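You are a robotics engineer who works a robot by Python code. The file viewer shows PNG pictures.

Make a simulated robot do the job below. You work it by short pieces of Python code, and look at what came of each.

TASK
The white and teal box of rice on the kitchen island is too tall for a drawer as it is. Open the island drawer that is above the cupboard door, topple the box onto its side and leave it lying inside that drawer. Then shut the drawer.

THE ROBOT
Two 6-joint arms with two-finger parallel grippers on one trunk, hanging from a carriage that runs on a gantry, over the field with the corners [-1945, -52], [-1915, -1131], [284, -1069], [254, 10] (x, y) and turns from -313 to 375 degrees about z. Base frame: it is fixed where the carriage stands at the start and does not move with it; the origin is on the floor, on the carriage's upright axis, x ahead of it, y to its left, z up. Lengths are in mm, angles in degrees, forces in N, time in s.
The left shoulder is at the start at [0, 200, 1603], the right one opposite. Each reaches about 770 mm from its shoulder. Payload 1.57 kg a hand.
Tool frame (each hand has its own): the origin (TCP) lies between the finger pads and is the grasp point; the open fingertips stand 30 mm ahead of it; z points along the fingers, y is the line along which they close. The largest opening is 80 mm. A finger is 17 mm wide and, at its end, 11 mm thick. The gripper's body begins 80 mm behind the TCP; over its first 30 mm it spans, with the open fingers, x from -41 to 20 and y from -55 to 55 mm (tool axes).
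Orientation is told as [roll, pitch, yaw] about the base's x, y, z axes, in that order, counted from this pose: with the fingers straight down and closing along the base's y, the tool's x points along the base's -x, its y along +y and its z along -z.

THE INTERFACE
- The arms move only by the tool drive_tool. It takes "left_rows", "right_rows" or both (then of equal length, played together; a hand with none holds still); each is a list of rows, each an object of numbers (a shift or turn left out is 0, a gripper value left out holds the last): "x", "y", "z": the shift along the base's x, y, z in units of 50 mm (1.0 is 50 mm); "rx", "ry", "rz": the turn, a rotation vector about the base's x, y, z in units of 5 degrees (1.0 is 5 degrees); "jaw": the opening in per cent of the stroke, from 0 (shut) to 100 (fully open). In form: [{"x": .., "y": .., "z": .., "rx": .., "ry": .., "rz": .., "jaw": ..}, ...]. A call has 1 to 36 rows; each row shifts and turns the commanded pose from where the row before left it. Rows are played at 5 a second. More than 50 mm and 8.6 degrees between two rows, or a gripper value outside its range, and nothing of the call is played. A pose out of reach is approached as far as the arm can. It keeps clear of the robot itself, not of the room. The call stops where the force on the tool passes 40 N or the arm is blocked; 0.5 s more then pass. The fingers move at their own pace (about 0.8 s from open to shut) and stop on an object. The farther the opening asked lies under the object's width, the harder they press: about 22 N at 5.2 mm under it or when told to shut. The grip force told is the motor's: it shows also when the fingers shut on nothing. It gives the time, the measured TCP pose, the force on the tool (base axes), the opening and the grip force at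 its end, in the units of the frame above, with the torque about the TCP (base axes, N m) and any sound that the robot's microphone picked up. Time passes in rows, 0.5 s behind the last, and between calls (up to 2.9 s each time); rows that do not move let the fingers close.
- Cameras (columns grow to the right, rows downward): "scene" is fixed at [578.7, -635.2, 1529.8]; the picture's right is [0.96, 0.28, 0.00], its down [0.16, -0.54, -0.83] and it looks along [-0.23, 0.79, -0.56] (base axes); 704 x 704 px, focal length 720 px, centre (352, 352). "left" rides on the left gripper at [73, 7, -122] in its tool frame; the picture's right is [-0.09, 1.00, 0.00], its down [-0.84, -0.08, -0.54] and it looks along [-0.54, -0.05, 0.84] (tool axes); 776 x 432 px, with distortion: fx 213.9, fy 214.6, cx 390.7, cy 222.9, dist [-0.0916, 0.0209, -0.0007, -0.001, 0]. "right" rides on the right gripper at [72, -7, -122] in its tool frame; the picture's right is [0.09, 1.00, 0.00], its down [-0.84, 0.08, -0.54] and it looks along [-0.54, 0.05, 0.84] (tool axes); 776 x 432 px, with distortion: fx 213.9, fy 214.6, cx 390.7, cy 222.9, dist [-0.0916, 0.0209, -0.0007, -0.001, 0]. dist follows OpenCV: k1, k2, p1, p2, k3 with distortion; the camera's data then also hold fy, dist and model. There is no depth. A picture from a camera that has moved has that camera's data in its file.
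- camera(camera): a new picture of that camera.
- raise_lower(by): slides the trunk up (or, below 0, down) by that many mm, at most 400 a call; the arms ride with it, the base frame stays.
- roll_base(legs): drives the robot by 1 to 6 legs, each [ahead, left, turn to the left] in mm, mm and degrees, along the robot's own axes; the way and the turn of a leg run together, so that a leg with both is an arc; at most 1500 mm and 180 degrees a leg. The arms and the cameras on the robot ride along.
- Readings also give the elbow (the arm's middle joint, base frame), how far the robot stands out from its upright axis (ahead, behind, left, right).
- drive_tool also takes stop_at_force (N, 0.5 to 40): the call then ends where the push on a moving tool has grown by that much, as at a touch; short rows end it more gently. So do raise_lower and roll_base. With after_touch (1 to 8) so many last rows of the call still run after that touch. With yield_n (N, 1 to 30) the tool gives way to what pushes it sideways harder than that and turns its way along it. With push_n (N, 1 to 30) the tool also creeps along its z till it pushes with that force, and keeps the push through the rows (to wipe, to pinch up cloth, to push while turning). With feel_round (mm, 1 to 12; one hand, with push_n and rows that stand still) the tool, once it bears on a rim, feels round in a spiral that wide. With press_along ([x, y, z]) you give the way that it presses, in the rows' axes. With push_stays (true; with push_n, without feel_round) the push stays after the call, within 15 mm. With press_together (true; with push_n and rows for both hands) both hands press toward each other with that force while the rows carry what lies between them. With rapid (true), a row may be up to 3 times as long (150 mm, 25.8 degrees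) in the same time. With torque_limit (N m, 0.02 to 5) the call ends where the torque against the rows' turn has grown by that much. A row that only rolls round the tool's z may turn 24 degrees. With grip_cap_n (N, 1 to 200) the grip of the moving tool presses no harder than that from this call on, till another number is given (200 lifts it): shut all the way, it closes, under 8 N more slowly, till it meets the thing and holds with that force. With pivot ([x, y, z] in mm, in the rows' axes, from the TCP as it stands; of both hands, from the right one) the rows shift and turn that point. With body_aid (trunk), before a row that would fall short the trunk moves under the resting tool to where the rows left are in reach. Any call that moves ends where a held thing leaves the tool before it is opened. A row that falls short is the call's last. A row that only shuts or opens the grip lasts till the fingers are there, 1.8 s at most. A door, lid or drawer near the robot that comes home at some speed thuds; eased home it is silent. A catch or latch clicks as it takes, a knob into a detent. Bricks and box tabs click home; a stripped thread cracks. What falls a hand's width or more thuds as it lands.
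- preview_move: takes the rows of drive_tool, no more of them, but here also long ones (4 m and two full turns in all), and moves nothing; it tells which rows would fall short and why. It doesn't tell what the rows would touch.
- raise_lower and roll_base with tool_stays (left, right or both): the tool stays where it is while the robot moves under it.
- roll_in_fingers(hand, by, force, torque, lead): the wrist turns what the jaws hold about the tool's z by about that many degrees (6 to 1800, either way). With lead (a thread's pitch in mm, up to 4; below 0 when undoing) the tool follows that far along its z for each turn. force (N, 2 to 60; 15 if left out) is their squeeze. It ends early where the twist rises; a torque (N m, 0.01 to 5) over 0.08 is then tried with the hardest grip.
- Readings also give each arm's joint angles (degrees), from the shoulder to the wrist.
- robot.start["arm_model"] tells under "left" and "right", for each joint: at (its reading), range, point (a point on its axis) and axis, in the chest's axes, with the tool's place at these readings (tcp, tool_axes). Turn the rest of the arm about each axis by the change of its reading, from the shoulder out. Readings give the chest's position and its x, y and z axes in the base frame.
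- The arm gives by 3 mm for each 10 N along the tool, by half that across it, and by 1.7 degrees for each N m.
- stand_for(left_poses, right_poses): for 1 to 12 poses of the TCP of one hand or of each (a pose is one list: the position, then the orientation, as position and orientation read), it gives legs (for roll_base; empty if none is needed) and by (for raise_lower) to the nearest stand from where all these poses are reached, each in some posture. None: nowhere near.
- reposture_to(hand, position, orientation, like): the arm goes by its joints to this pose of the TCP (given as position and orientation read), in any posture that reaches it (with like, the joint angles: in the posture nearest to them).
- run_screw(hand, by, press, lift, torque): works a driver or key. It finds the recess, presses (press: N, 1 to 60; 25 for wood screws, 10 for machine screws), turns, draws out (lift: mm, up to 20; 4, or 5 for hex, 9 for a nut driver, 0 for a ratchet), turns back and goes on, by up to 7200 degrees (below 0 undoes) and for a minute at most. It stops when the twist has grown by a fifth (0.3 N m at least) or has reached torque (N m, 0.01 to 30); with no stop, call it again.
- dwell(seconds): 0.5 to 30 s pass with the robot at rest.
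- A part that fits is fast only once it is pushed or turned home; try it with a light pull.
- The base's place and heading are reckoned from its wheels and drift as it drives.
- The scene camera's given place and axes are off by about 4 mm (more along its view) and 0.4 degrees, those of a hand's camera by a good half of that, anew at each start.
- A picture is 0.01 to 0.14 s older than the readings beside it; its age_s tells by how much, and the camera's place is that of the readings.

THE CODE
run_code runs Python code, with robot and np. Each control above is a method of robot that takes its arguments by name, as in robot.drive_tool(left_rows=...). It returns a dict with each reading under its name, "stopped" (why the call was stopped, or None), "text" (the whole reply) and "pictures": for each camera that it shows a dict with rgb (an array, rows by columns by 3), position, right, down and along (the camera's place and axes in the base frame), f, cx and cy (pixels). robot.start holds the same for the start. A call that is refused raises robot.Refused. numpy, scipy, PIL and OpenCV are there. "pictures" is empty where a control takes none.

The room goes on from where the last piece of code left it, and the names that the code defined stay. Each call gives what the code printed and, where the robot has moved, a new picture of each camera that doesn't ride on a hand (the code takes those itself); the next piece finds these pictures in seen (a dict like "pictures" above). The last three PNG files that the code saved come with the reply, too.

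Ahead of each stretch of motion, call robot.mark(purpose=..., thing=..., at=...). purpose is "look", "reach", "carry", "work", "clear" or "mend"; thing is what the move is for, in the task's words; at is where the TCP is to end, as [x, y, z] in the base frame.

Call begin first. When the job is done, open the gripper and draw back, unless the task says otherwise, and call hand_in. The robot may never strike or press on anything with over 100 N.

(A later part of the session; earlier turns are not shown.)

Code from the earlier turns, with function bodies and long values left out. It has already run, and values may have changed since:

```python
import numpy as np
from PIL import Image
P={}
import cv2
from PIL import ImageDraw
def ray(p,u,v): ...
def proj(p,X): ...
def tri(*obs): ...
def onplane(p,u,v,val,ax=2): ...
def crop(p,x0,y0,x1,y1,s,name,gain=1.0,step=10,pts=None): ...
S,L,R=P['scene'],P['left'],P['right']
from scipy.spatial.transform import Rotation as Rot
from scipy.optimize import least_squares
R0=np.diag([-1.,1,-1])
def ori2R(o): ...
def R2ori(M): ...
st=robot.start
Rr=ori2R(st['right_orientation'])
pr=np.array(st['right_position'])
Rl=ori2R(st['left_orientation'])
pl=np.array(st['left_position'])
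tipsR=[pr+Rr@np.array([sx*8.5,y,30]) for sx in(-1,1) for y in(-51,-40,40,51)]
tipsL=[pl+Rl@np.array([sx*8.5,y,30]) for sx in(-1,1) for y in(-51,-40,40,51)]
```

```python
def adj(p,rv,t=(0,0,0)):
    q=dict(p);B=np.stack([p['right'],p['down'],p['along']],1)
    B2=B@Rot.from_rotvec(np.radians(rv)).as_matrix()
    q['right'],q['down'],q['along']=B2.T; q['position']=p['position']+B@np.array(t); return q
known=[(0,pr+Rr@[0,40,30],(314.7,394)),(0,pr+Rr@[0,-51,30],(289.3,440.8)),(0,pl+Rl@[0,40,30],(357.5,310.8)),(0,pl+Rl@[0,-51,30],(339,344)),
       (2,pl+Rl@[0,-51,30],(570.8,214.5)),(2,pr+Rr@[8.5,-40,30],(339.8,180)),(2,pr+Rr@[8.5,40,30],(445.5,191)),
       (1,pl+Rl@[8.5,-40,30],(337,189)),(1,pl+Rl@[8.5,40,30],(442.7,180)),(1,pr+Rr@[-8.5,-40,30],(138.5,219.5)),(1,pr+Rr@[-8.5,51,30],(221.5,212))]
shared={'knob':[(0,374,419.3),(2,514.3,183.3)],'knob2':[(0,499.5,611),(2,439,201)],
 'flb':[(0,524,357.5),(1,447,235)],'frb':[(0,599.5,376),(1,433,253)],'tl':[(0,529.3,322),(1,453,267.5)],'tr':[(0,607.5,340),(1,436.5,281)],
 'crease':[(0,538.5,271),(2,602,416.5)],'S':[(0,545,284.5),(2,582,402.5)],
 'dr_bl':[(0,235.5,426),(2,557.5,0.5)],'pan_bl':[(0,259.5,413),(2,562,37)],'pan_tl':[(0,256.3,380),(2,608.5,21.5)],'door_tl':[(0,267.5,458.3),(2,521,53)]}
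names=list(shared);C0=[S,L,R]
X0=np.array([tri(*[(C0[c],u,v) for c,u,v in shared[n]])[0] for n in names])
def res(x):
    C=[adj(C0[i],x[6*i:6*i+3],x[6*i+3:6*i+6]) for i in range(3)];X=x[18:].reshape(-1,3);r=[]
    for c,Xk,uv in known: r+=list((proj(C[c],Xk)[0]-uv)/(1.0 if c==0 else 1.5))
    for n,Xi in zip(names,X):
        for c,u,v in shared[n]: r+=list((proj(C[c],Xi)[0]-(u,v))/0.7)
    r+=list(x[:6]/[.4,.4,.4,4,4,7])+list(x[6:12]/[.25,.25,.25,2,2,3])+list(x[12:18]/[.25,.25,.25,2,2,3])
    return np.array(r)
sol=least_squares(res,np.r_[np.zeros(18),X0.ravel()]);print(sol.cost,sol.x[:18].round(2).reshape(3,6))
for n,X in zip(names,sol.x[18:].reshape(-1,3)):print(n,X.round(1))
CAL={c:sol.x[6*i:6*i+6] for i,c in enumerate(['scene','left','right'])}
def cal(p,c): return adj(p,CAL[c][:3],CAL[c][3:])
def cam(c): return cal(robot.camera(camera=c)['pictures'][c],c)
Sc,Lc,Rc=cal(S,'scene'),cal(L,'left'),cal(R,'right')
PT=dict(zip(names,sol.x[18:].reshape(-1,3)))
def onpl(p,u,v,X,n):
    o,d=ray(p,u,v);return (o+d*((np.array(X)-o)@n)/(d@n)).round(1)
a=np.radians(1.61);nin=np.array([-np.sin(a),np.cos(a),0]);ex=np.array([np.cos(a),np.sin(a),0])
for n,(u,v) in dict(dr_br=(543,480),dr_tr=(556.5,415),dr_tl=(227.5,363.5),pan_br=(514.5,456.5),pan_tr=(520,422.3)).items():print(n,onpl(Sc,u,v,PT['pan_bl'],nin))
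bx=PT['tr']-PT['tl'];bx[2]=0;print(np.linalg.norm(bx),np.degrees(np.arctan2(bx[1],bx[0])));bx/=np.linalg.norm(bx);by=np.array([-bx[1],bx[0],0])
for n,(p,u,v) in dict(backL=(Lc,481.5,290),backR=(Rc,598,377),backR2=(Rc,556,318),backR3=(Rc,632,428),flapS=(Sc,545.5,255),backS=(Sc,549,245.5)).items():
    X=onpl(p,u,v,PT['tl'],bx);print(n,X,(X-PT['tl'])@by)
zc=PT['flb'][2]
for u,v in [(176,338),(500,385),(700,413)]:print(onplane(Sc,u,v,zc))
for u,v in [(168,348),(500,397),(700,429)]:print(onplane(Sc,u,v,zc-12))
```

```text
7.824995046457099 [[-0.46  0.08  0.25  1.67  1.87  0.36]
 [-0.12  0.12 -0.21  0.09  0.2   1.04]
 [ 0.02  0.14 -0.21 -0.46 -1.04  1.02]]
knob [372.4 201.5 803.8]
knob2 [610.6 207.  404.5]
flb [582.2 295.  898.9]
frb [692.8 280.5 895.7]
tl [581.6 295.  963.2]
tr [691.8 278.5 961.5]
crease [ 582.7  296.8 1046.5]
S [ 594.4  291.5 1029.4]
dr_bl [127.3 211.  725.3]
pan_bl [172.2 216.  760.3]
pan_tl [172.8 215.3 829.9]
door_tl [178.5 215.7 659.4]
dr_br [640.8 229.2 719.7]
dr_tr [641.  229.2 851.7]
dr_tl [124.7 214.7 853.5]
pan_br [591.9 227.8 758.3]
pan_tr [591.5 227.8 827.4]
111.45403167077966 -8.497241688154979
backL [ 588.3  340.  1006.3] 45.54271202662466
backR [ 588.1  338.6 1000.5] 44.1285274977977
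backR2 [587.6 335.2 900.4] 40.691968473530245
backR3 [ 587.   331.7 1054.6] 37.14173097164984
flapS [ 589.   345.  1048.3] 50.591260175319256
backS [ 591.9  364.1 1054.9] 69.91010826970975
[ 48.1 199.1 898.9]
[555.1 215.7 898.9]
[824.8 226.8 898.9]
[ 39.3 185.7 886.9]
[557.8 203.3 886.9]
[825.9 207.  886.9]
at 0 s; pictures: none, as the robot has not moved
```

```python
AM=st['arm_model']
def rv(ax,deg): return Rot.from_rotvec(np.array(ax,float)/np.linalg.norm(ax)*np.radians(deg)).as_matrix()
def Rx(d): c,s=np.cos(np.radians(d)),np.sin(np.radians(d));return np.array([[1,0,0],[0,c,-s],[0,s,c]])
def Ry(d): c,s=np.cos(np.radians(d)),np.sin(np.radians(d));return np.array([[c,0,s],[0,1,0],[-s,0,c]])
def Rz(d): c,s=np.cos(np.radians(d)),np.sin(np.radians(d));return np.array([[c,-s,0],[s,c,0],[0,0,1]])
L1=np.hypot(2.2,304.7);L2=np.hypot(214.9,100.9)
o1=np.degrees(np.arctan2(-2.2,304.7))+6.72; o2=np.degrees(np.arctan2(214.9,100.9))-(79.66-6.72)
LIM=np.array([[-107,107],[-66,124],[2,147],[-164,164],[-55,115],[-172,172]],float)
def fk(hand,q,B):
    sg=1 if hand=='left' else -1
    sh=np.array([B[0],B[1],B[3]])+Rz(B[2])@[0,sg*199.6,0]
    A=Rz(B[2]+sg*q[0]);el=sh+A@Ry(-(q[1]+o1))@[0,0,-L1];w=el+A@Ry(-(q[1]+q[2]+o2))@[0,0,-L2]
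    M=A@Ry(-(q[1]+q[2]))@Rz(q[3])@Ry(-q[4])@Rz(q[5])@R0
    return w+225*M[:,2],M,el,w
wrap=lambda a:(a+180)%360-180
def ik(hand,p,M,B):
    """returns list of (q, margin) for neg and pos wrist branch"""
    sg=1 if hand=='left' else -1
    sh=np.array([B[0],B[1],B[3]])+Rz(B[2])@[0,sg*199.6,0]
    w=np.array(p)-225*M[:,2]-sh;D=np.linalg.norm(w);over=D-(L1+L2);D=min(D,L1+L2-1e-6)
    az=np.degrees(np.arctan2(w[1],w[0]));h=np.hypot(w[0],w[1])
    th=np.degrees(np.arctan2(h,-w[2]))
    a1=np.degrees(np.arccos(np.clip((L1*L1+D*D-L2*L2)/(2*L1*D),-1,1)));a2=np.degrees(np.arccos(np.clip((L2*L2+D*D-L1*L1)/(2*L2*D),-1,1)))
    q2=th-a1-o1;f=th+a2-o2;q4=f-q2
    W=(Rz(az)@Ry(-f)).T@M@R0.T
    out=[]
    for s in(1,-1):
        b=s*np.degrees(np.arccos(np.clip(W[2,2],-1,1)))
        q5=np.degrees(np.arctan2(s*W[1,2],s*W[0,2]));q7=np.degrees(np.arctan2(s*W[2,1],-s*W[2,0]))
        q=np.array([sg*wrap(az-B[2]),q2,q4,q5,-b,q7])
        m=min((q-LIM[:,0]).min(),(LIM[:,1]-q).min(),-over*0.6,(h-90)*0.2)
        out.append((q,m))
    return out
B0=(0.6,1.1,-0.1,1603.6)
print(ik('left',pl,Rl,B0));print(ik('right',pr,Rr,B0))
K=PT['knob'].copy();HD=1.61
def knobR(pitch,camup,yaw=0):
    # pitch below horizontal
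    return Rz(HD+yaw)@Rx(90-pitch)@Rz(-90 if camup else 90)@R0
BY=-8.3;BC=np.array([640,309,898.])
def boxR(g): return Rz(BY)@Ry(-g)@R0
def topple_path(g,dyaw,piv,tilt=45,n=6,set_tilt=12):
    G=BC+[0,0,130];M=boxR(g);out=[(G-70*M[:,2],M),(G,M),(G+[0,0,25],M)]
    d=Rz(BY+dyaw)@np.array([0,-1. if dyaw<45 else 1.,0]) # topple direction
    ax=np.cross([0,0,1],d)
    def pose(t): T=rv(ax,t);return piv+T@(-22.5*d+[0,0,130]),T@Rz(dyaw)@M
    pe,Me=pose(set_tilt)
    for s in np.linspace(0,1,n+1)[1:]:
        s1=min(1,s*1.6);s2=max(0,(s-.5)*2)
        p=np.r_[G[:2]+(pe[:2]-G[:2])*s1,G[2]+25+(pe[2]-G[2]-25)*s2]
        out.append((p,Rz(dyaw*(s1-1))@rv(ax,set_tilt*s1+1e-9)@Rz(dyaw)@M))
    out.append(pose((tilt+set_tilt)/2));p,M2=pose(tilt);out.append((p,M2));out.append((p+d*90+[0,0,-40],M2))
    return out
def pathm(hand,path,B):
    r=[ik(hand,p,M,B) for p,M in path];o=[]
    for b in(0,1):
        Q=np.array([x[b][0] for x in r]);m=min(x[b][1] for x in r)
        if len(Q)>1 and np.abs(np.diff(Q,axis=0)).max()>150: m=min(m,-30)
        o.append(m)
    return o
import itertools,time
t=time.time();resu=[]
for z in(1340,1380,1420,1460):
  for hd in(-15,0,15,30,45,60):
    for x in(0,60,120,180,250):
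      for y in(0,-60,-120,-200):
        B=(x,y,hd,z);bk=(-99,)
        for pit in(35,50):
          for cu in(0,1):
            M=knobR(pit,cu);m=pathm('right',[(K-nin*s,M) for s in(0,150,300)],B)
            for b in(0,1): bk=max(bk,(round(m[b],1),pit,cu,b))
        if bk[0]<3: continue
        bb=(-99,)
        for g in(20,30,40):
          if max(pathm('left',topple_path(g,-80,np.array([520,60,745.]))[1:3],B))<0: continue
          for dy in(-80,100):
            m=pathm('left',topple_path(g,dy,np.array([520,60,745.]))[1:],B)
            for b in(0,1): bb=max(bb,(round(m[b],1),g,dy,b))
        resu.append((min(bk[0],bb[0]),B,bk,bb))
resu.sort(reverse=True)
for r in resu[:15]:print(r)
print(time.time()-t)
```

```text
[(array([-3.28399238e-02, -6.96696423e+00,  7.94650632e+01, -1.61553677e-01,
       -4.37984120e+01,  3.20841171e-01]), np.float64(11.201587979828311)), (array([-3.28399238e-02, -6.96696423e+00,  7.94650632e+01,  1.79838446e+02,
        4.37984120e+01, -1.79679159e+02]), np.float64(-15.838446323081513))]
[(array([-30.22635486,  39.41713751,  14.40436129,  -0.1072218 ,
       -53.77135573, -30.06302364]), np.float64(-0.3073396059553488)), (array([-30.22635486,  39.41713751,  14.40436129, 179.8927782 ,
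        53.77135573, 149.93697636]), np.float64(-15.892778195599192))]
(np.float64(5.5), (180, -60, 30, 1380), (np.float64(5.5), 35, 1, 1), (np.float64(7.0), 40, -80, 1))
(np.float64(5.5), (180, -60, 15, 1380), (np.float64(7.8), 50, 1, 1), (np.float64(5.5), 40, -80, 1))
(np.float64(4.8), (120, -60, 15, 1340), (np.float64(13.4), 50, 1, 1), (np.float64(4.8), 40, -80, 1))
(np.float64(4.5), (180, -60, 30, 1340), (np.float64(5.5), 35, 1, 1), (np.float64(4.5), 40, -80, 1))
(np.float64(2.9), (180, -120, 30, 1340), (np.float64(3.3), 35, 1, 1), (np.float64(2.9), 40, -80, 1))
(np.float64(2.6), (180, 0, 30, 1380), (np.float64(7.3), 50, 1, 1), (np.float64(2.6), 40, -80, 1))
(np.float64(2.2), (180, 0, 30, 1340), (np.float64(4.9), 50, 1, 1), (np.float64(2.2), 40, -80, 1))
(np.float64(1.9), (180, 0, 15, 1420), (np.float64(7.6), 50, 1, 1), (np.float64(1.9), 40, -80, 1))
(np.float64(1.9), (180, 0, 15, 1380), (np.float64(14.4), 35, 1, 1), (np.float64(1.9), 40, -80, 1))
(np.float64(1.9), (180, 0, 15, 1340), (np.float64(11.5), 35, 1, 1), (np.float64(1.9), 40, -80, 1))
(np.float64(1.2), (120, 0, 0, 1340), (np.float64(17.0), 50, 1, 1), (np.float64(1.2), 40, -80, 1))
(np.float64(0.9), (120, 0, 15, 1380), (np.float64(15.0), 50, 1, 1), (np.float64(0.9), 40, -80, 1))
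(np.float64(0.5), (120, 0, 15, 1340), (np.float64(16.5), 35, 1, 1), (np.float64(0.5), 40, -80, 1))
(np.float64(-0.3), (120, 0, 30, 1340), (np.float64(12.5), 50, 1, 1), (np.float64(-0.3), 40, -80, 1))
(np.float64(-0.5), (180, -60, 15, 1340), (np.float64(13.5), 35, 1, 1), (np.float64(-0.5), 40, -80, 1))
0.621035099029541
at 0 s; pictures: none, as the robot has not moved
```

```python
def knobR2(pitch,camup,rho): return rv(nin,-rho+1e-9)@knobR(pitch,camup)
def tpose(g,dyaw,piv,t):
    d=Rz(BY+dyaw)@np.array([0,-1. if dyaw<45 else 1.,0]);T=rv(np.cross([0,0,1],d),t+1e-9)
    return piv+T@(-22.5*d+[0,0,130]),T@Rz(dyaw)@boxR(g),d
resu=[]
for hd in(-20,-10,0,10,20):
  for x in(90,120,150,180,210,240):
    for y in(0,-50,-100):
      for g in(25,30,35):
        G=BC+[0,0,130];M=boxR(g)
        bb=max((round(pathm('left',[(G,M),(G+[0,0,20],M)],(x,y,hd,z))[0],1),z) for z in range(1500,1640,15))
        if bb[0]<2: continue
        for z in(1340,1370,1400,1430):
            B=(x,y,hd,z);piv=np.array([560,30,745.])
            p1,M1,d=tpose(g,-80,piv,45);me=pathm('left',[(p1,M1),(p1+90*d-[0,0,40],M1)],B)[0]
            tmin=next((t for t in range(0,46,3) if pathm('left',[tpose(g,-80,piv,t)[:2]],B)[0]>2),99)
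            bk=[max((round(pathm('right',[(K-nin*s,knobR2(pit,cu,rho)) for s in(0,150,300)],B)[b],1),pit,cu,rho) for pit in(30,40,50) for cu in(0,1) for rho in((0,) if b else (0,20,40,60))) for b in(0,1)]
            if me>2 and tmin<40 and max(bk)[0]>2: resu.append((tmin,B,g,float(bb[0]),bb[1],round(float(me),1),[tuple(map(float,k)) for k in bk]))
resu.sort()
for r in resu[:45]:print(r)
```

```text
(27, (150, 0, 20, 1400), 35, 2.2, 1500, 18.4, [(-20.3, 50.0, 1.0, 20.0), (16.7, 50.0, 1.0, 0.0)])
(30, (150, 0, 10, 1400), 35, 4.7, 1545, 12.4, [(-15.4, 50.0, 1.0, 20.0), (7.4, 50.0, 1.0, 0.0)])
(30, (180, 0, 0, 1400), 25, 3.1, 1605, 3.5, [(-14.4, 50.0, 1.0, 20.0), (5.5, 50.0, 1.0, 0.0)])
(30, (180, 0, 10, 1400), 30, 3.5, 1575, 7.0, [(-16.3, 50.0, 1.0, 40.0), (13.5, 50.0, 1.0, 0.0)])
(30, (180, 0, 10, 1400), 35, 5.9, 1575, 6.7, [(-16.3, 50.0, 1.0, 40.0), (13.5, 50.0, 1.0, 0.0)])
(30, (180, 0, 20, 1400), 35, 2.8, 1530, 12.6, [(-24.2, 50.0, 1.0, 20.0), (11.8, 40.0, 1.0, 0.0)])
(30, (210, 0, 10, 1400), 30, 3.6, 1605, 2.0, [(-20.7, 50.0, 1.0, 20.0), (12.1, 40.0, 1.0, 0.0)])
(33, (210, 0, 20, 1400), 35, 4.9, 1560, 6.8, [(-30.5, 50.0, 1.0, 20.0), (6.6, 40.0, 1.0, 0.0)])
(36, (120, 0, 0, 1370), 35, 4.9, 1545, 11.7, [(-5.5, 50.0, 1.0, 40.0), (4.0, 50.0, 1.0, 0.0)])
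(36, (150, 0, -10, 1370), 25, 2.8, 1605, 2.4, [(-6.0, 50.0, 1.0, 40.0), (3.5, 50.0, 1.0, 0.0)])
(36, (150, 0, 0, 1370), 30, 3.7, 1575, 6.5, [(-7.9, 50.0, 0.0, 40.0), (12.2, 50.0, 1.0, 0.0)])
(36, (150, 0, 0, 1370), 35, 7.6, 1575, 6.1, [(-7.9, 50.0, 0.0, 40.0), (12.2, 50.0, 1.0, 0.0)])
(36, (150, 0, 10, 1370), 35, 4.7, 1545, 12.4, [(-13.4, 50.0, 0.0, 40.0), (19.7, 50.0, 1.0, 0.0)])
(36, (150, 0, 20, 1370), 35, 2.2, 1500, 16.0, [(-25.5, 50.0, 1.0, 20.0), (17.3, 40.0, 1.0, 0.0)])
(36, (180, 0, 0, 1370), 25, 3.1, 1605, 3.5, [(-11.5, 50.0, 0.0, 40.0), (19.6, 50.0, 1.0, 0.0)])
(36, (180, 0, 10, 1370), 30, 3.5, 1575, 7.0, [(-22.5, 50.0, 1.0, 20.0), (18.7, 40.0, 1.0, 0.0)])
(36, (180, 0, 10, 1370), 35, 5.9, 1575, 6.7, [(-22.5, 50.0, 1.0, 20.0), (18.7, 40.0, 1.0, 0.0)])
(36, (180, 0, 20, 1370), 35, 2.8, 1530, 12.6, [(-29.4, 50.0, 1.0, 20.0), (11.8, 40.0, 1.0, 0.0)])
(36, (210, 0, 10, 1370), 30, 3.6, 1605, 2.0, [(-25.7, 50.0, 1.0, 20.0), (13.3, 40.0, 1.0, 0.0)])
(36, (210, 0, 20, 1370), 35, 4.9, 1560, 6.8, [(-36.0, 50.0, 1.0, 20.0), (6.6, 40.0, 1.0, 0.0)])
(39, (90, 0, 0, 1340), 35, 3.6, 1515, 12.2, [(-7.8, 50.0, 1.0, 40.0), (7.6, 50.0, 1.0, 0.0)])
(39, (120, 0, -10, 1340), 30, 2.8, 1575, 5.4, [(-8.3, 50.0, 1.0, 40.0), (7.0, 50.0, 1.0, 0.0)])
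(39, (120, 0, -10, 1340), 35, 6.8, 1575, 5.0, [(-8.3, 50.0, 1.0, 40.0), (7.0, 50.0, 1.0, 0.0)])
(39, (120, 0, 0, 1340), 35, 4.9, 1545, 11.7, [(-9.4, 50.0, 1.0, 40.0), (17.0, 50.0, 1.0, 0.0)])
(39, (150, 0, -10, 1340), 25, 2.8, 1605, 2.4, [(-10.0, 50.0, 1.0, 40.0), (16.5, 50.0, 1.0, 0.0)])
(39, (150, 0, 0, 1340), 30, 3.7, 1575, 6.5, [(-11.6, 50.0, 1.0, 40.0), (20.2, 40.0, 1.0, 0.0)])
(39, (150, 0, 0, 1340), 35, 7.6, 1575, 6.1, [(-11.6, 50.0, 1.0, 40.0), (20.2, 40.0, 1.0, 0.0)])
(39, (150, 0, 10, 1340), 35, 4.7, 1545, 12.1, [(-17.1, 50.0, 1.0, 40.0), (17.6, 40.0, 1.0, 0.0)])
(39, (150, 0, 20, 1340), 35, 2.2, 1500, 10.4, [(-29.3, 50.0, 0.0, 40.0), (13.7, 40.0, 1.0, 0.0)])
(39, (180, 0, 0, 1340), 25, 3.1, 1605, 3.5, [(-15.2, 50.0, 1.0, 40.0), (18.4, 40.0, 1.0, 0.0)])
(39, (180, 0, 10, 1340), 30, 3.5, 1575, 7.0, [(-24.2, 50.0, 0.0, 40.0), (15.7, 40.0, 1.0, 0.0)])
(39, (180, 0, 10, 1340), 35, 5.9, 1575, 6.7, [(-24.2, 50.0, 0.0, 40.0), (15.7, 40.0, 1.0, 0.0)])
(39, (210, -50, 20, 1400), 35, 2.5, 1545, 5.8, [(-8.3, 50.0, 0.0, 20.0), (4.5, 40.0, 1.0, 0.0)])
(39, (210, 0, 10, 1340), 30, 3.6, 1605, 2.0, [(-30.6, 50.0, 1.0, 20.0), (13.3, 40.0, 1.0, 0.0)])
(39, (210, 0, 20, 1340), 35, 4.9, 1560, 6.8, [(-41.1, 50.0, 1.0, 20.0), (6.6, 40.0, 1.0, 0.0)])
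at 0 s; pictures: none, as the robot has not moved
```

```python
def mm(hand,p,M,B):
    q,m=ik(hand,p,M,B)[0];sg=1 if hand=='left' else -1
    sh=np.array([B[0],B[1],B[3]])+Rz(B[2])@[0,sg*199.6,0];w=np.array(p)-225*M[:,2]-sh
    return q.round(0),round(L1+L2-np.linalg.norm(w)),round(np.hypot(*w[:2]))
resu=[]
for hd in(-30,-20,-10,0,10):
  for x in(150,180,210,245):
    for y in(0,-40,-80,-120):
      for g in(10,15,20):
        G=BC+[0,0,128];M=boxR(g)
        bb=max((round(pathm('left',[(G,M)],(x,y,hd,z))[0],1),z) for z in range(1500,1625,5))
        if bb[0]<1: continue
        bk=max((round(pathm('right',[(K-nin*s-18*knobR2(pit,0,rho)[:,2],knobR2(pit,0,rho)) for s in(0,125,250)],(x,y,hd,z))[0],1),pit,rho,z) for pit in(45,50,55) for rho in(0,15,30,45,60) for z in range(1340,1500,20))
        resu.append((float(bk[0]),(x,y,hd),g,float(bb[0]),bb[1],bk[1:]))
resu.sort(reverse=True)
for r in resu[:30]:print(r)
```

```text
(15.0, (150, -40, -20), 20, 4.4, 1605, (55, 45, 1340))
(15.0, (150, -40, -20), 15, 2.0, 1600, (55, 45, 1340))
(13.6, (150, -40, -30), 20, 3.6, 1620, (55, 45, 1340))
(13.6, (150, -40, -30), 15, 2.8, 1620, (55, 45, 1340))
(13.6, (150, -40, -30), 10, 1.3, 1615, (55, 45, 1340))
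(12.4, (180, -80, -10), 20, 3.3, 1590, (55, 30, 1340))
(11.4, (150, 0, -20), 20, 5.9, 1620, (55, 45, 1380))
(11.4, (150, 0, -20), 15, 3.5, 1615, (55, 45, 1380))
(11.2, (180, -40, -10), 20, 4.5, 1605, (55, 30, 1380))
(11.2, (180, -40, -10), 15, 1.9, 1600, (55, 30, 1380))
(10.5, (150, -40, 0), 20, 1.3, 1545, (55, 30, 1380))
(10.4, (180, -40, -20), 20, 2.6, 1620, (50, 45, 1360))
(10.4, (180, -40, -20), 15, 1.0, 1620, (50, 45, 1360))
(10.4, (180, -40, -20), 10, 1.5, 1620, (50, 45, 1360))
(10.1, (245, -120, 0), 20, 2.0, 1595, (50, 15, 1340))
(10.0, (150, -40, -10), 20, 3.3, 1580, (50, 45, 1360))
(9.7, (210, -80, -10), 20, 4.5, 1615, (55, 30, 1360))
(9.7, (210, -80, -10), 15, 2.5, 1610, (55, 30, 1360))
(9.4, (180, -80, 0), 20, 1.3, 1560, (55, 30, 1360))
(9.4, (180, -80, -20), 20, 3.7, 1615, (50, 45, 1340))
(9.4, (180, -80, -20), 15, 2.1, 1610, (50, 45, 1340))
(9.3, (210, -120, 0), 20, 1.1, 1565, (50, 30, 1340))
(9.3, (180, -80, -30), 20, 1.0, 1620, (55, 45, 1340))
(9.3, (180, -80, -30), 10, 1.5, 1620, (55, 45, 1340))
(9.3, (150, -80, -10), 20, 1.0, 1560, (55, 30, 1340))
(9.2, (245, -120, -10), 20, 4.0, 1620, (50, 30, 1340))
(9.2, (245, -120, -10), 15, 1.3, 1620, (50, 30, 1340))
(8.9, (245, -120, 10), 20, 1.3, 1565, (55, 15, 1360))
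(8.1, (150, 0, 0), 20, 2.2, 1560, (55, 30, 1400))
(7.9, (180, 0, -10), 20, 5.8, 1620, (55, 30, 1420))
at 0 s; pictures: none, as the robot has not moved
```

```python
print('knob base',tri((Sc,376.7,412),(Rc,526.5,184)))
for B3 in[(210,-40,0),(210,-70,0),(240,-80,0)]:
    print(B3)
    for g in(15,20):
        for z in(1580,1600):print(' box',g,z,mm('left',BC+[0,0,128],boxR(g),B3+(z,)))
    for pit,rho in[(50,25),(52,35),(55,30)]:
        M=knobR2(pit,0,rho)
        for z in(1360,1390):print(' knob',pit,rho,z,[mm('right',K-nin*s-16*M[:,2],M,B3+(z,)) for s in(0,250,280)])
print(knobR2(52,0,30).round(2),R2ori(knobR2(52,0,30)))
```

```text
knob base (array([371.5, 224.1, 801. ]), [0.3, 0.3])
(210, -40, 0)
 box 15 1580 (array([ 23.,  32.,  42.,   9., -61., -35.]), 16, 404)
 box 15 1600 (array([ 23.,  37.,  26.,  10., -51., -37.]), 3, 404)
 box 20 1580 (array([ 24.,  27.,  49.,  12., -60., -37.]), 24, 389)
 box 20 1600 (array([ 24.,  31.,  37.,  14., -52., -40.]), 11, 389)
 knob 50 25 1360 [(array([-73.,   9.,  66.,  11., -29.,  21.]), 52, 298), (array([-20., -28.,  99., -46., -46., 106.]), 140, 102), (array([ -2., -29., 100., -49., -57., 121.]), 141, 97)]
 knob 50 25 1390 [(array([-73.,  13.,  52.,  17., -20.,  15.]), 28, 298), (array([-20., -25.,  90., -51., -41., 114.]), 111, 102), (array([ -2., -26.,  90., -53., -53., 127.]), 112, 97)]
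 knob 52 35 1360 [(array([-79.,  10.,  61.,  38., -29.,  -2.]), 44, 295), (array([-32., -31.,  98., -44., -26., 106.]), 134, 76), (array([ -8., -32.,  98., -56., -42., 131.]), 136, 66)]
 knob 52 35 1390 [(array([-79.,  14.,  46.,  55., -22., -20.]), 20, 295), (array([-32., -28.,  88., -56., -22., 118.]), 105, 76), (array([ -8., -29.,  88., -63., -39., 140.]), 106, 66)]
 knob 55 30 1360 [(array([-77.,  11.,  64.,  26., -35.,   8.]), 49, 308), (array([-34., -30., 102., -30., -32.,  87.]), 147, 90), (array([-15., -32., 102., -43., -42., 112.]), 149, 78)]
 knob 55 30 1390 [(array([-77.,  15.,  50.,  35., -26.,  -3.]), 25, 308), (array([-34., -27.,  92., -36., -27.,  94.]), 117, 90), (array([-15., -29.,  93., -49., -38., 119.]), 120, 78)]
(210, -70, 0)
 box 15 1580 (array([ 27.,  37.,  32.,  10., -57., -40.]), 6, 417)
 box 15 1600 (array([ 27.,  43.,  14.,  12., -46., -43.]), -7, 417)
 box 20 1580 (array([ 28.,  32.,  41.,  14., -57., -43.]), 14, 402)
 box 20 1600 (array([ 28.,  39.,  21.,  17., -45., -47.]), 1, 402)
 knob 50 25 1360 [(array([-74.,  16.,  56.,  15., -27.,  16.]), 34, 326), (array([-34., -25.,  98., -38., -38.,  90.]), 136, 115), (array([-19., -28.,  99., -46., -46., 107.]), 140, 103)]
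 knob 50 25 1390 [(array([-74.,  21.,  38.,  27., -15.,   4.]), 11, 326), (array([-34., -23.,  89., -44., -32.,  98.]), 108, 115), (array([-19., -25.,  90., -51., -41., 114.]), 111, 103)]
 knob 52 35 1360 [(array([-80.,  17.,  51.,  44., -27.,  -8.]), 26, 325), (array([-47., -28.,  96., -19., -20.,  71.]), 130, 95), (array([-31., -31.,  98., -44., -26., 106.]), 134, 77)]
 knob 52 35 1390 [(array([-80.,  26.,  26.,  77., -19., -44.]), 3, 325), (array([-47., -25.,  86., -28., -14.,  81.]), 101, 95), (array([-31., -27.,  87., -56., -22., 119.]), 105, 77)]
 knob 55 30 1360 [(array([-78.,  18.,  53.,  30., -32.,   3.]), 30, 337), (array([-47., -27., 100., -13., -29.,  63.]), 142, 110), (array([-34., -30., 101., -30., -33.,  87.]), 146, 91)]
 knob 55 30 1390 [(array([-78.,  24.,  33.,  47., -22., -15.]), 7, 337), (array([-47., -24.,  90., -17., -23.,  67.]), 113, 110), (array([-34., -27.,  92., -36., -27.,  95.]), 117, 91)]
(240, -80, 0)
 box 15 1580 (array([ 30.,  29.,  48.,  10., -65., -42.]), 23, 395)
 box 15 1600 (array([ 30.,  32.,  36.,  11., -57., -43.]), 10, 395)
 box 20 1580 (array([ 32.,  25.,  53.,  14., -63., -45.]), 30, 381)
 box 20 1600 (array([ 32.,  28.,  43.,  15., -56., -47.]), 16, 381)
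 knob 50 25 1360 [(array([-80.,  16.,  55.,  23., -28.,   5.]), 33, 329), (array([-48., -28., 100., -25., -29.,  70.]), 141, 99), (array([-33., -31., 101., -41., -35.,  94.]), 145, 80)]
 knob 50 25 1390 [(array([-80.,  23.,  36.,  39., -17., -13.]), 9, 329), (array([-48., -25.,  90., -32., -23.,  77.]), 112, 99), (array([-33., -28.,  91., -48., -30., 102.]), 116, 80)]
 knob 52 35 1360 [(array([-85.,  19.,  48.,  49., -30., -17.]), 23, 331), (array([-66., -29.,  97.,  25., -20.,  18.]), 132, 87), (array([-54., -33.,  98.,  -3., -15.,  52.]), 137, 61)]
 knob 52 35 1390 [(array([-85.,  31.,  14.,  90., -22., -62.]), -1, 331), (array([-66., -26.,  87.,  36., -14.,   6.]), 103, 87), (array([-54., -30.,  88.,  -4.,  -9.,  54.]), 107, 61)]
 knob 55 30 1360 [(array([-84.,  19.,  51.,  36., -34.,  -6.]), 27, 342), (array([-64., -28., 101.,  11., -28.,  30.]), 144, 101), (array([-53., -32., 102.,  -5., -25.,  52.]), 150, 75)]
 knob 55 30 1390 [(array([-84.,  27.,  29.,  55., -24., -27.]), 4, 342), (array([-64., -25.,  91.,  15., -22.,  26.]), 115, 101), (array([-53., -29.,  93.,  -7., -19.,  54.]), 120, 75)]
[[ 0.33 -0.87  0.38]
 [-0.78 -0.02  0.63]
 [-0.53 -0.5  -0.68]] [-36.22904064 -32.22046439 112.94774479]
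at 0 s; pictures: none, as the robot has not moved
```

```python
from scipy.spatial.transform import Slerp, RotationSpline
from scipy.interpolate import PchipInterpolator
last=dict(st)
def pose(h): return np.array(last[h+'_position'],float),ori2R(last[h+'_orientation'])
def base(): 
    c=last['chest position'];return (c[0],c[1],last['robot x, y, heading'][2],c[2])
def show(r,hands=('left','right')):
    global last
    last=r
    print('stopped:',r['stopped'],'clock',r.get('clock'),'base',base())
    for h in hands: print(h,*[f"{k}={np.round(r[h+'_'+k],2).tolist()}" for k in('position','orientation','contact_force','wrist_torque','width','grasp_force','joint angles')])
    for l in r['text'].splitlines():
        if not l.startswith(('left_','right_','clock','chest','stands','robot x','trunk')):print('  |',l)
def ease(n,r=2):
    w=np.array([min(1,(i+1)/(r+1),(n-i)/(r+1)) for i in range(n)]);return np.r_[0,np.cumsum(w)]/w.sum()
def path(way,n=None,v=35,w=7,ts=None,r=2):
    Ps=np.array([p for p,_ in way]);Rs=Rot.from_matrix([M for _,M in way])
    c=[max(np.linalg.norm(Ps[i+1]-Ps[i])/v,np.degrees((Rs[i+1]*Rs[i].inv()).magnitude())/w,.05) for i in range(len(way)-1)]
    t=np.r_[0,np.cumsum(c)]
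    if n is None:n=int(np.ceil(t[-1]))+r
    t=t/t[-1] if ts is None else np.array(ts,float)
    s=np.clip(ease(n,r),0,1)
    Q=Rs.as_quat()
    for i in range(1,len(Q)):
        if Q[i]@Q[i-1]<0:Q[i]*=-1
    Ms=Slerp(t,Rs)(s).as_matrix() if len(way)==2 else Rot.from_quat(PchipInterpolator(t,Q)(s)).as_matrix()
    return list(zip(PchipInterpolator(t,Ps)(s),Ms))
def rows(pp,jaw=None):
    out=[]
    for i in range(len(pp)-1):
        d=(pp[i+1][0]-pp[i][0])/50;a=np.degrees(Rot.from_matrix(pp[i+1][1]@pp[i][1].T).as_rotvec())/5
        out.append(dict(zip(('x','y','z','rx','ry','rz'),map(float,np.r_[d,a]))))
    for i,j in (jaw or {}).items(): out[i]['jaw']=float(j)
    return out
B1=(183,-60,-12,1365)
MK=knobR2(52,0,28)
print([mm('right',K-nin*s-16*MK[:,2],MK,B1) for s in(0,120,250,280)])
print([mm('left',BC+[0,0,128],boxR(g),(183,-60,-12,1603)) for g in(15,18,20)])
pR=np.array([335,35,1060.])
ML=Rz(19)@Ry(-60)@R0;pL=np.array([0,200,1222.])+Rz(19)@[340,0,0]
ppR=path([pose('right'),(pR,MK)],n=17);ppL=path([pose('left'),(pL,ML)],n=17)
for a_,b_ in zip(ppR[::2],ppL[::2]):print(mm('right',*a_,B0),mm('left',*b_,B0))
print(mm('right',pR,MK,(183,-60,-12,1603)),mm('left',pL,ML,B0),np.array([183,-60,-238])+Rz(-12)@pL)
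print(max(np.linalg.norm([r['rx'],r['ry'],r['rz']])*5 for r in rows(ppR)))
print(robot.preview_move(left_rows=rows(ppL),right_rows=rows(ppR))['text'])
```

```text
[(array([-76.,  20.,  48.,   7., -22.,  31.]), 23, 339), (array([-63.,  -3.,  79., -13., -31.,  59.]), 82, 238), (array([-32., -17.,  92., -41., -45., 104.]), 116, 163), (array([-22., -18.,  92., -45., -52., 114.]), 119, 156)]
[(array([ 39.,  37.,  27.,  11., -51., -41.]), 3, 402), (array([ 40.,  32.,  34.,  13., -52., -43.]), 8, 392), (array([ 41.,  30.,  37.,  15., -52., -45.]), 10, 386)]
(array([-30.,  39.,  14.,  -0., -54., -30.]), -1, 389) (array([ -0.,  -7.,  79.,  -0., -44.,   0.]), 84, 211)
(array([-31.,  29.,  37.,   1., -63., -25.]), 10, 377) (array([  1.,  -9.,  84.,  -1., -45.,   1.]), 96, 204)
(array([-33.,  20.,  53.,   3., -64., -14.]), 31, 353) (array([  3., -13.,  93.,  -2., -45.,   1.]), 121, 191)
(array([-33.,  14.,  63.,   2., -61.,  -2.]), 48, 329) (array([  6., -16., 101.,  -2., -46.,   1.]), 144, 179)
(array([-32.,   9.,  70.,  -0., -56.,  13.]), 62, 307) (array([  8., -19., 107.,  -2., -45.,   1.]), 165, 169)
(array([-31.,   6.,  74.,  -6., -50.,  30.]), 71, 289) (array([ 11., -21., 113.,  -2., -45.,   1.]), 185, 161)
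(array([-28.,   3.,  76., -15., -46.,  52.]), 75, 276) (array([ 13., -22., 118.,  -2., -44.,   1.]), 204, 153)
(array([-24.,   2.,  76., -27., -44.,  77.]), 74, 270) (array([ 16., -23., 123.,  -1., -44.,   0.]), 221, 148)
(array([-21.,   3.,  74., -38., -46.,  98.]), 70, 271) (array([ 19., -24., 127.,  -0., -43.,   0.]), 234, 145)
(array([-65., -13.,  90., -11., -32.,  56.]), 112, 188) (array([ 19., -24., 127.,  -0., -43.,   0.]), 237, 144) [562.04802972 177.0650969  984.        ]
7.243841874019869
right hand would fall short: row 2, 3, 4, 5, 6, 7, 8, 9, 10, 11, 12, 13, 14, 15, 16 (row 2: joint 3 at its end (1 is at the shoulder); short by 4.0 mm and 4.0 degrees; another posture of the arm reaches the last pose; with body_aid the robot looks for a place from which the rows are in reach)
at 0 s; pictures: scene
```

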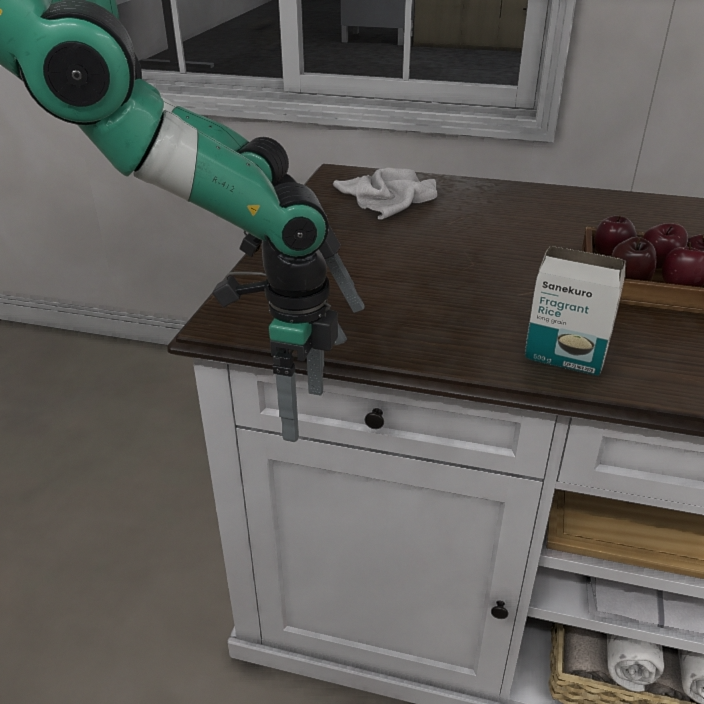

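```python
def qnow(h): q=np.array(last[h+'_joint angles'],float);return q[[0,1,3,4,5,6]]
def jpath(h,qs,n,B,ts=None,end=None,r=2):
    ts=np.linspace(0,1,len(qs)) if ts is None else ts
    s=np.clip(ease(n,r),0,1);Q=PchipInterpolator(ts,np.array(qs))(s)
    pp=[fk(h,q,B)[:2] for q in Q];p0,M0=pose(h)
    dp=p0-pp[0][0];dr=Rot.from_matrix(M0@pp[0][1].T).as_rotvec()
    return [(p+dp*(1-t),Rot.from_rotvec(dr*(1-t)).as_matrix()@M) for (p,M),t in zip(pp,s)]
q0=qnow('right');print(fk('right',q0,B0)[0],pose('right')[0],fk('left',qnow('left'),B0)[0],pose('left')[0])
pR=np.array([335,35,1055.])
q1=ik('right',pR,MK,B0)[0][0]
qm=q0+(q1-q0)*.25;qm[4]=-44;qm[2]+=10;qm[1]-=7
ppR=jpath('right',[q0,qm,q1],18,B0,ts=[0,.25,1]);ppL=path([pose('left'),(pL,ML)],n=18)
for p,M in ppR[::2]:print(p.round(0),mm('right',p,M,B0))
print([round(np.linalg.norm([r['rx'],r['ry'],r['rz']])*5,1) for r in rows(ppR)])
print(robot.preview_move(left_rows=rows(ppL),right_rows=rows(ppR))['text'])
```

```text
[ 336.68574062   -4.25937308 1000.59906045] [336.3  -3.1 999.8] [ 321.91007049  200.13951157 1000.86646182] [319.6 200.4 999. ]
[ 336.   -3. 1000.] (array([-30.,  39.,  14.,  -0., -54., -30.]), -1, 389)
[345.   6. 992.] (array([-33.,  38.,  14.,   5., -48., -30.]), -2, 382)
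[357.  18. 989.] (array([-37.,  32.,  24.,  16., -43., -29.]), 2, 363)
[355.  21. 992.] (array([-38.,  22.,  42.,  15., -44., -16.]), 16, 338)
[ 349.   23. 1000.] (array([-37.,  14.,  54.,  12., -42.,  -0.]), 31, 313)
[ 344.   25. 1011.] (array([-35.,   9.,  62.,   5., -39.,  19.]), 46, 291)
[ 339.   27. 1024.] (array([-32.,   5.,  68.,  -7., -37.,  42.]), 58, 274)
[ 335.   30. 1037.] (array([-27.,   3.,  72., -21., -38.,  67.]), 66, 265)
[ 334.   33. 1050.] (array([-22.,   3.,  73., -35., -42.,  92.]), 68, 266)
[ 335.   35. 1055.] (array([-20.,   4.,  72., -41., -45., 103.]), 65, 272)
[np.float64(2.9), np.float64(5.9), np.float64(8.6), np.float64(7.9), np.float64(6.9), np.float64(6.6), np.float64(6.6), np.float64(6.6), np.float64(6.6), np.float64(6.6), np.float64(6.6), np.float64(6.6), np.float64(6.5), np.float64(6.5), np.float64(6.4), np.float64(6.3), np.float64(4.2), np.float64(2.1)]
every row is in reach
at 0 s; pictures: scene
```

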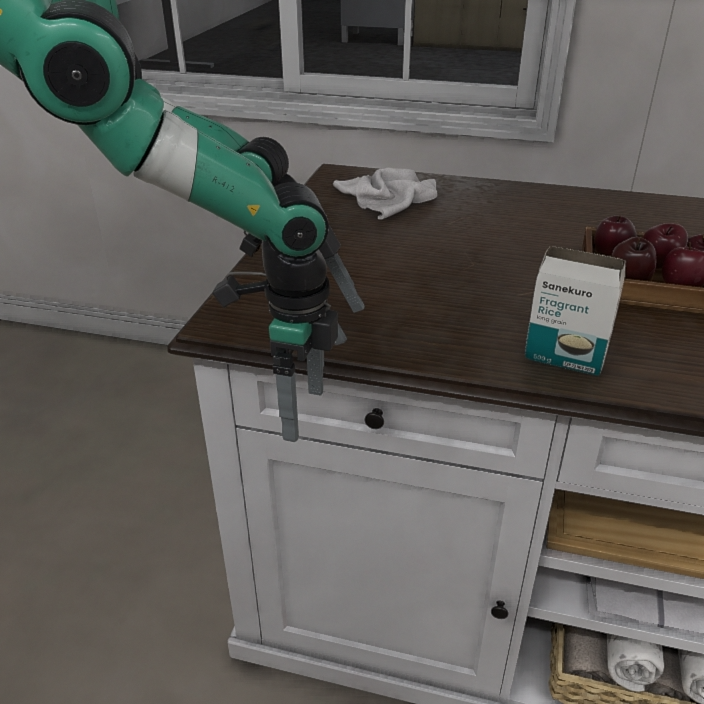

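```python
qm=q0+(q1-q0)*.22;qm[4]=-46;qm[2]+=14;qm[1]-=10
ppR=jpath('right',[q0,qm,q1],18,B0,ts=[0,.25,1]);ppL=path([pose('left'),(pL,ML)],n=18)
print([round(float(np.linalg.norm([r['rx'],r['ry'],r['rz']])*5),1) for r in rows(ppR)])
rr=rows(ppR,{8:75});rl=rows(ppL)
t=robot.preview_move(left_rows=rl,right_rows=rr)['text'];print(t)
assert 'every row' in t
robot.mark(purpose='reach',thing='knob of the island drawer above the cupboard door',at=(K-16*MK[:,2]).round().tolist())
show(robot.drive_tool(left_rows=rl,right_rows=rr))
if last['stopped'] is None and np.linalg.norm(pose('right')[0]-pR)<10:
    show(robot.roll_base(legs=[[188,-41,-12]],tool_stays='right'))
R1=cam('right');L1c=cam('left')
def save(p,n,s=2,g=1.0):
    im=Image.fromarray(np.clip(p['rgb']*g,0,255).astype(np.uint8));im.resize((im.width*s,im.height*s),Image.LANCZOS).save(n)
save(R1,'a.png');save(L1c,'b.png')
```

```text
[2.7, 5.4, 8.0, 7.5, 6.8, 6.6, 6.6, 6.7, 6.7, 6.7, 6.7, 6.7, 6.7, 6.7, 6.6, 6.6, 4.3, 2.2]
every row is in reach
stopped: None clock 4.0 base (0.7, 0.8, -0.1, 1603.6)
left position=[321.9, 310.5, 1222.3] orientation=[0.0, -59.8, 18.7] contact_force=[0.1, 0.6, -0.1] wrist_torque=[0.0, -0.01, 0.0] width=80.0 grasp_force=0.1 joint angles=[19.0, -23.6, 0.0, 127.5, 0.2, -44.0, -0.3]
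right position=[335.2, 34.1, 1056.9] orientation=[-34.1, -32.9, 111.7] contact_force=[-0.8, 0.1, 0.2] wrist_torque=[-0.01, -0.03, -0.04] width=60.1 grasp_force=0.1 joint angles=[-20.0, 3.7, 0.0, 72.0, 40.9, -45.5, -102.9]
  | left joints allow a turn about the tool's z of: [170.0, -170.0]
  | right joints allow a turn about the tool's z of: [270.0, -70.0]
stopped: None clock 8.6 base (181.4, -60.9, -12.2, 1603.2)
left position=[559.8, 174.6, 1222.7] orientation=[0.2, -59.9, 6.4] contact_force=[1.4, 0.4, 0.6] wrist_torque=[0.01, 0.04, 0.0] width=80.0 grasp_force=0.0 joint angles=[19.0, -23.7, 0.0, 127.5, 0.2, -43.9, -0.3]
right position=[334.3, 33.1, 1055.4] orientation=[-34.1, -32.9, 111.3] contact_force=[0.2, 0.0, -0.3] wrist_torque=[0.01, -0.01, 0.01] width=60.1 grasp_force=0.0 joint angles=[-64.6, -12.4, 0.0, 88.6, 10.8, -30.8, -55.5]
at 9 s; pictures: scene, a.png, b.png
```

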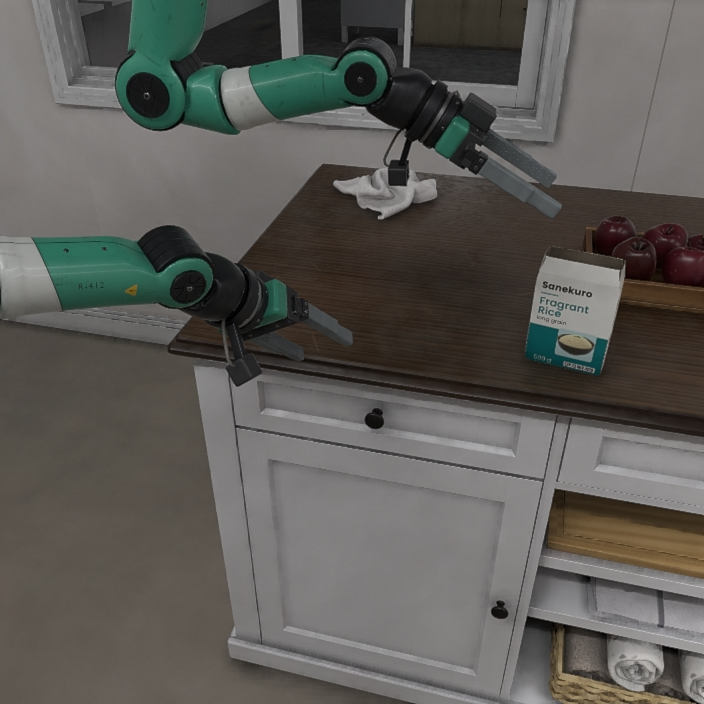

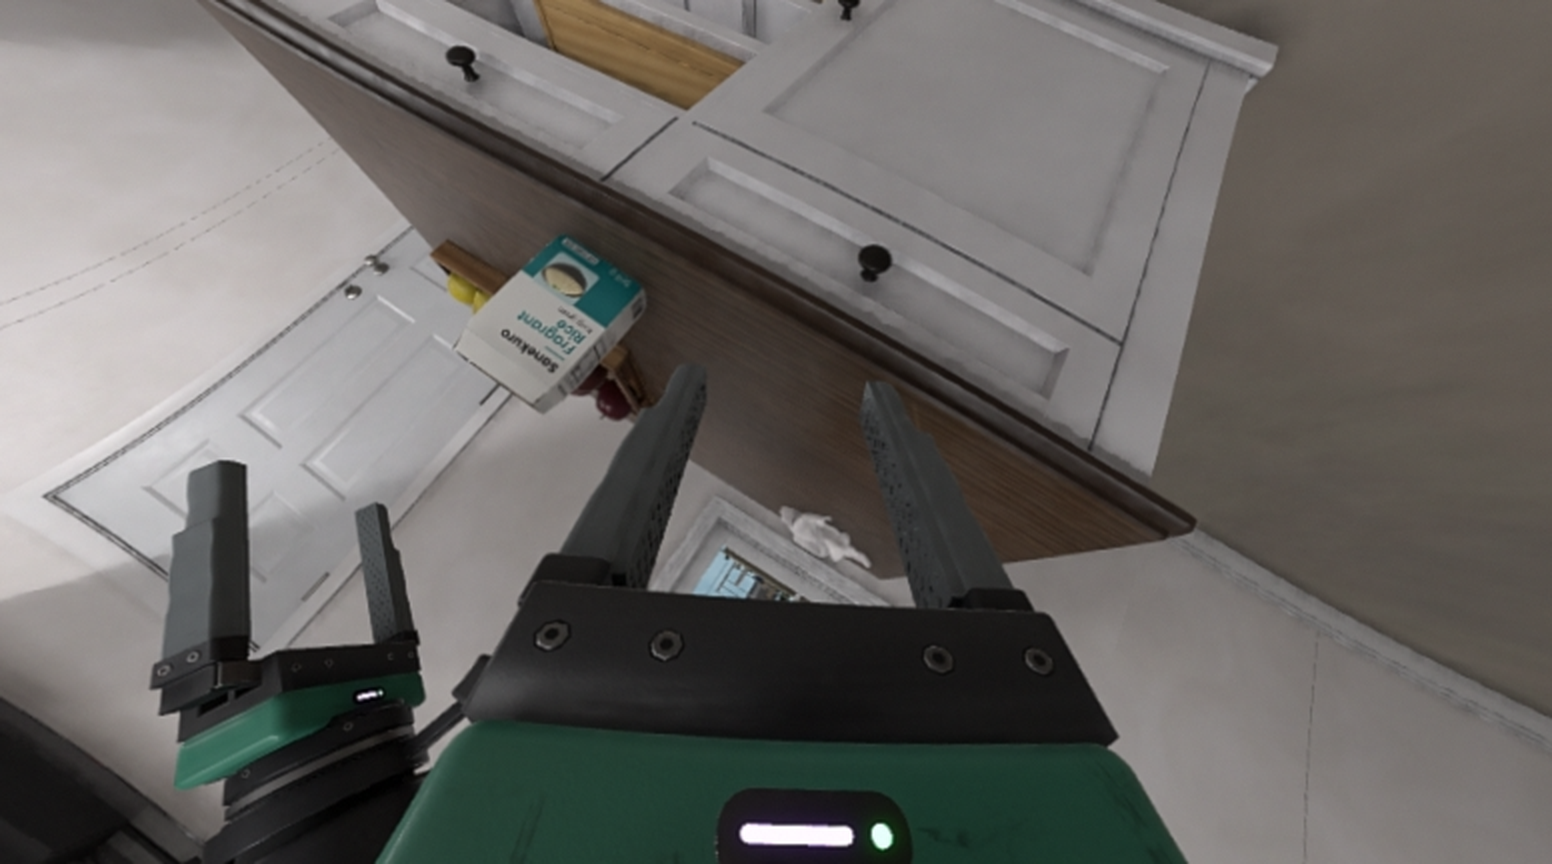

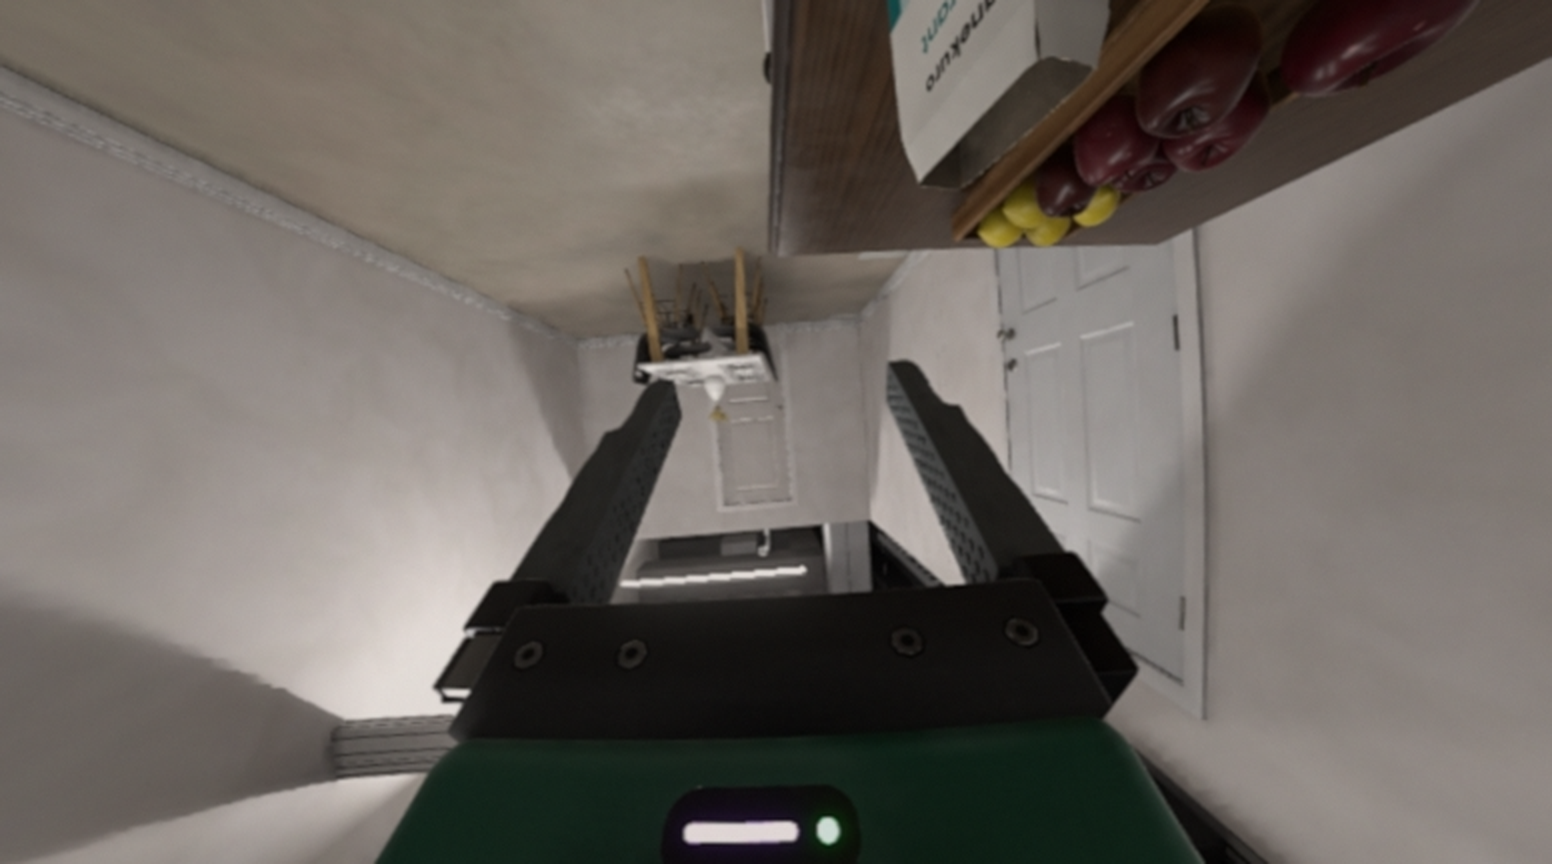

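```python
show(robot.raise_lower(by=-230))
R2=cam('right');L2c=cam('left')
print(proj(R1,K),proj(R2,K))
u,v=proj(R2,K)[0].astype(int)
crop(R2,u-50,v-40,u+50,v+40,8,'a.png',1.3,10,pts=[K]);save(L2c,'b.png');save(R2,'c.png')
```

```text
stopped: None clock 11.8 base (181.3, -60.7, -12.2, 1373.4)
left position=[560.8, 173.8, 993.2] orientation=[0.2, -59.9, 6.4] contact_force=[-0.3, 0.0, 0.3] wrist_torque=[0.0, 0.02, -0.03] width=80.0 grasp_force=0.0 joint angles=[19.1, -23.6, 0.0, 127.7, 0.2, -44.2, -0.3]
right position=[335.1, 32.6, 827.0] orientation=[-34.1, -32.9, 111.3] contact_force=[-0.3, 0.0, 0.7] wrist_torque=[0.02, -0.03, -0.01] width=60.1 grasp_force=0.1 joint angles=[-64.7, -12.5, 0.0, 89.0, 10.6, -31.1, -55.3]
[[436.22835464 130.55624934]] [[365.91713344 231.28617242]]
at 12 s; pictures: scene, a.png, b.png, c.png
```

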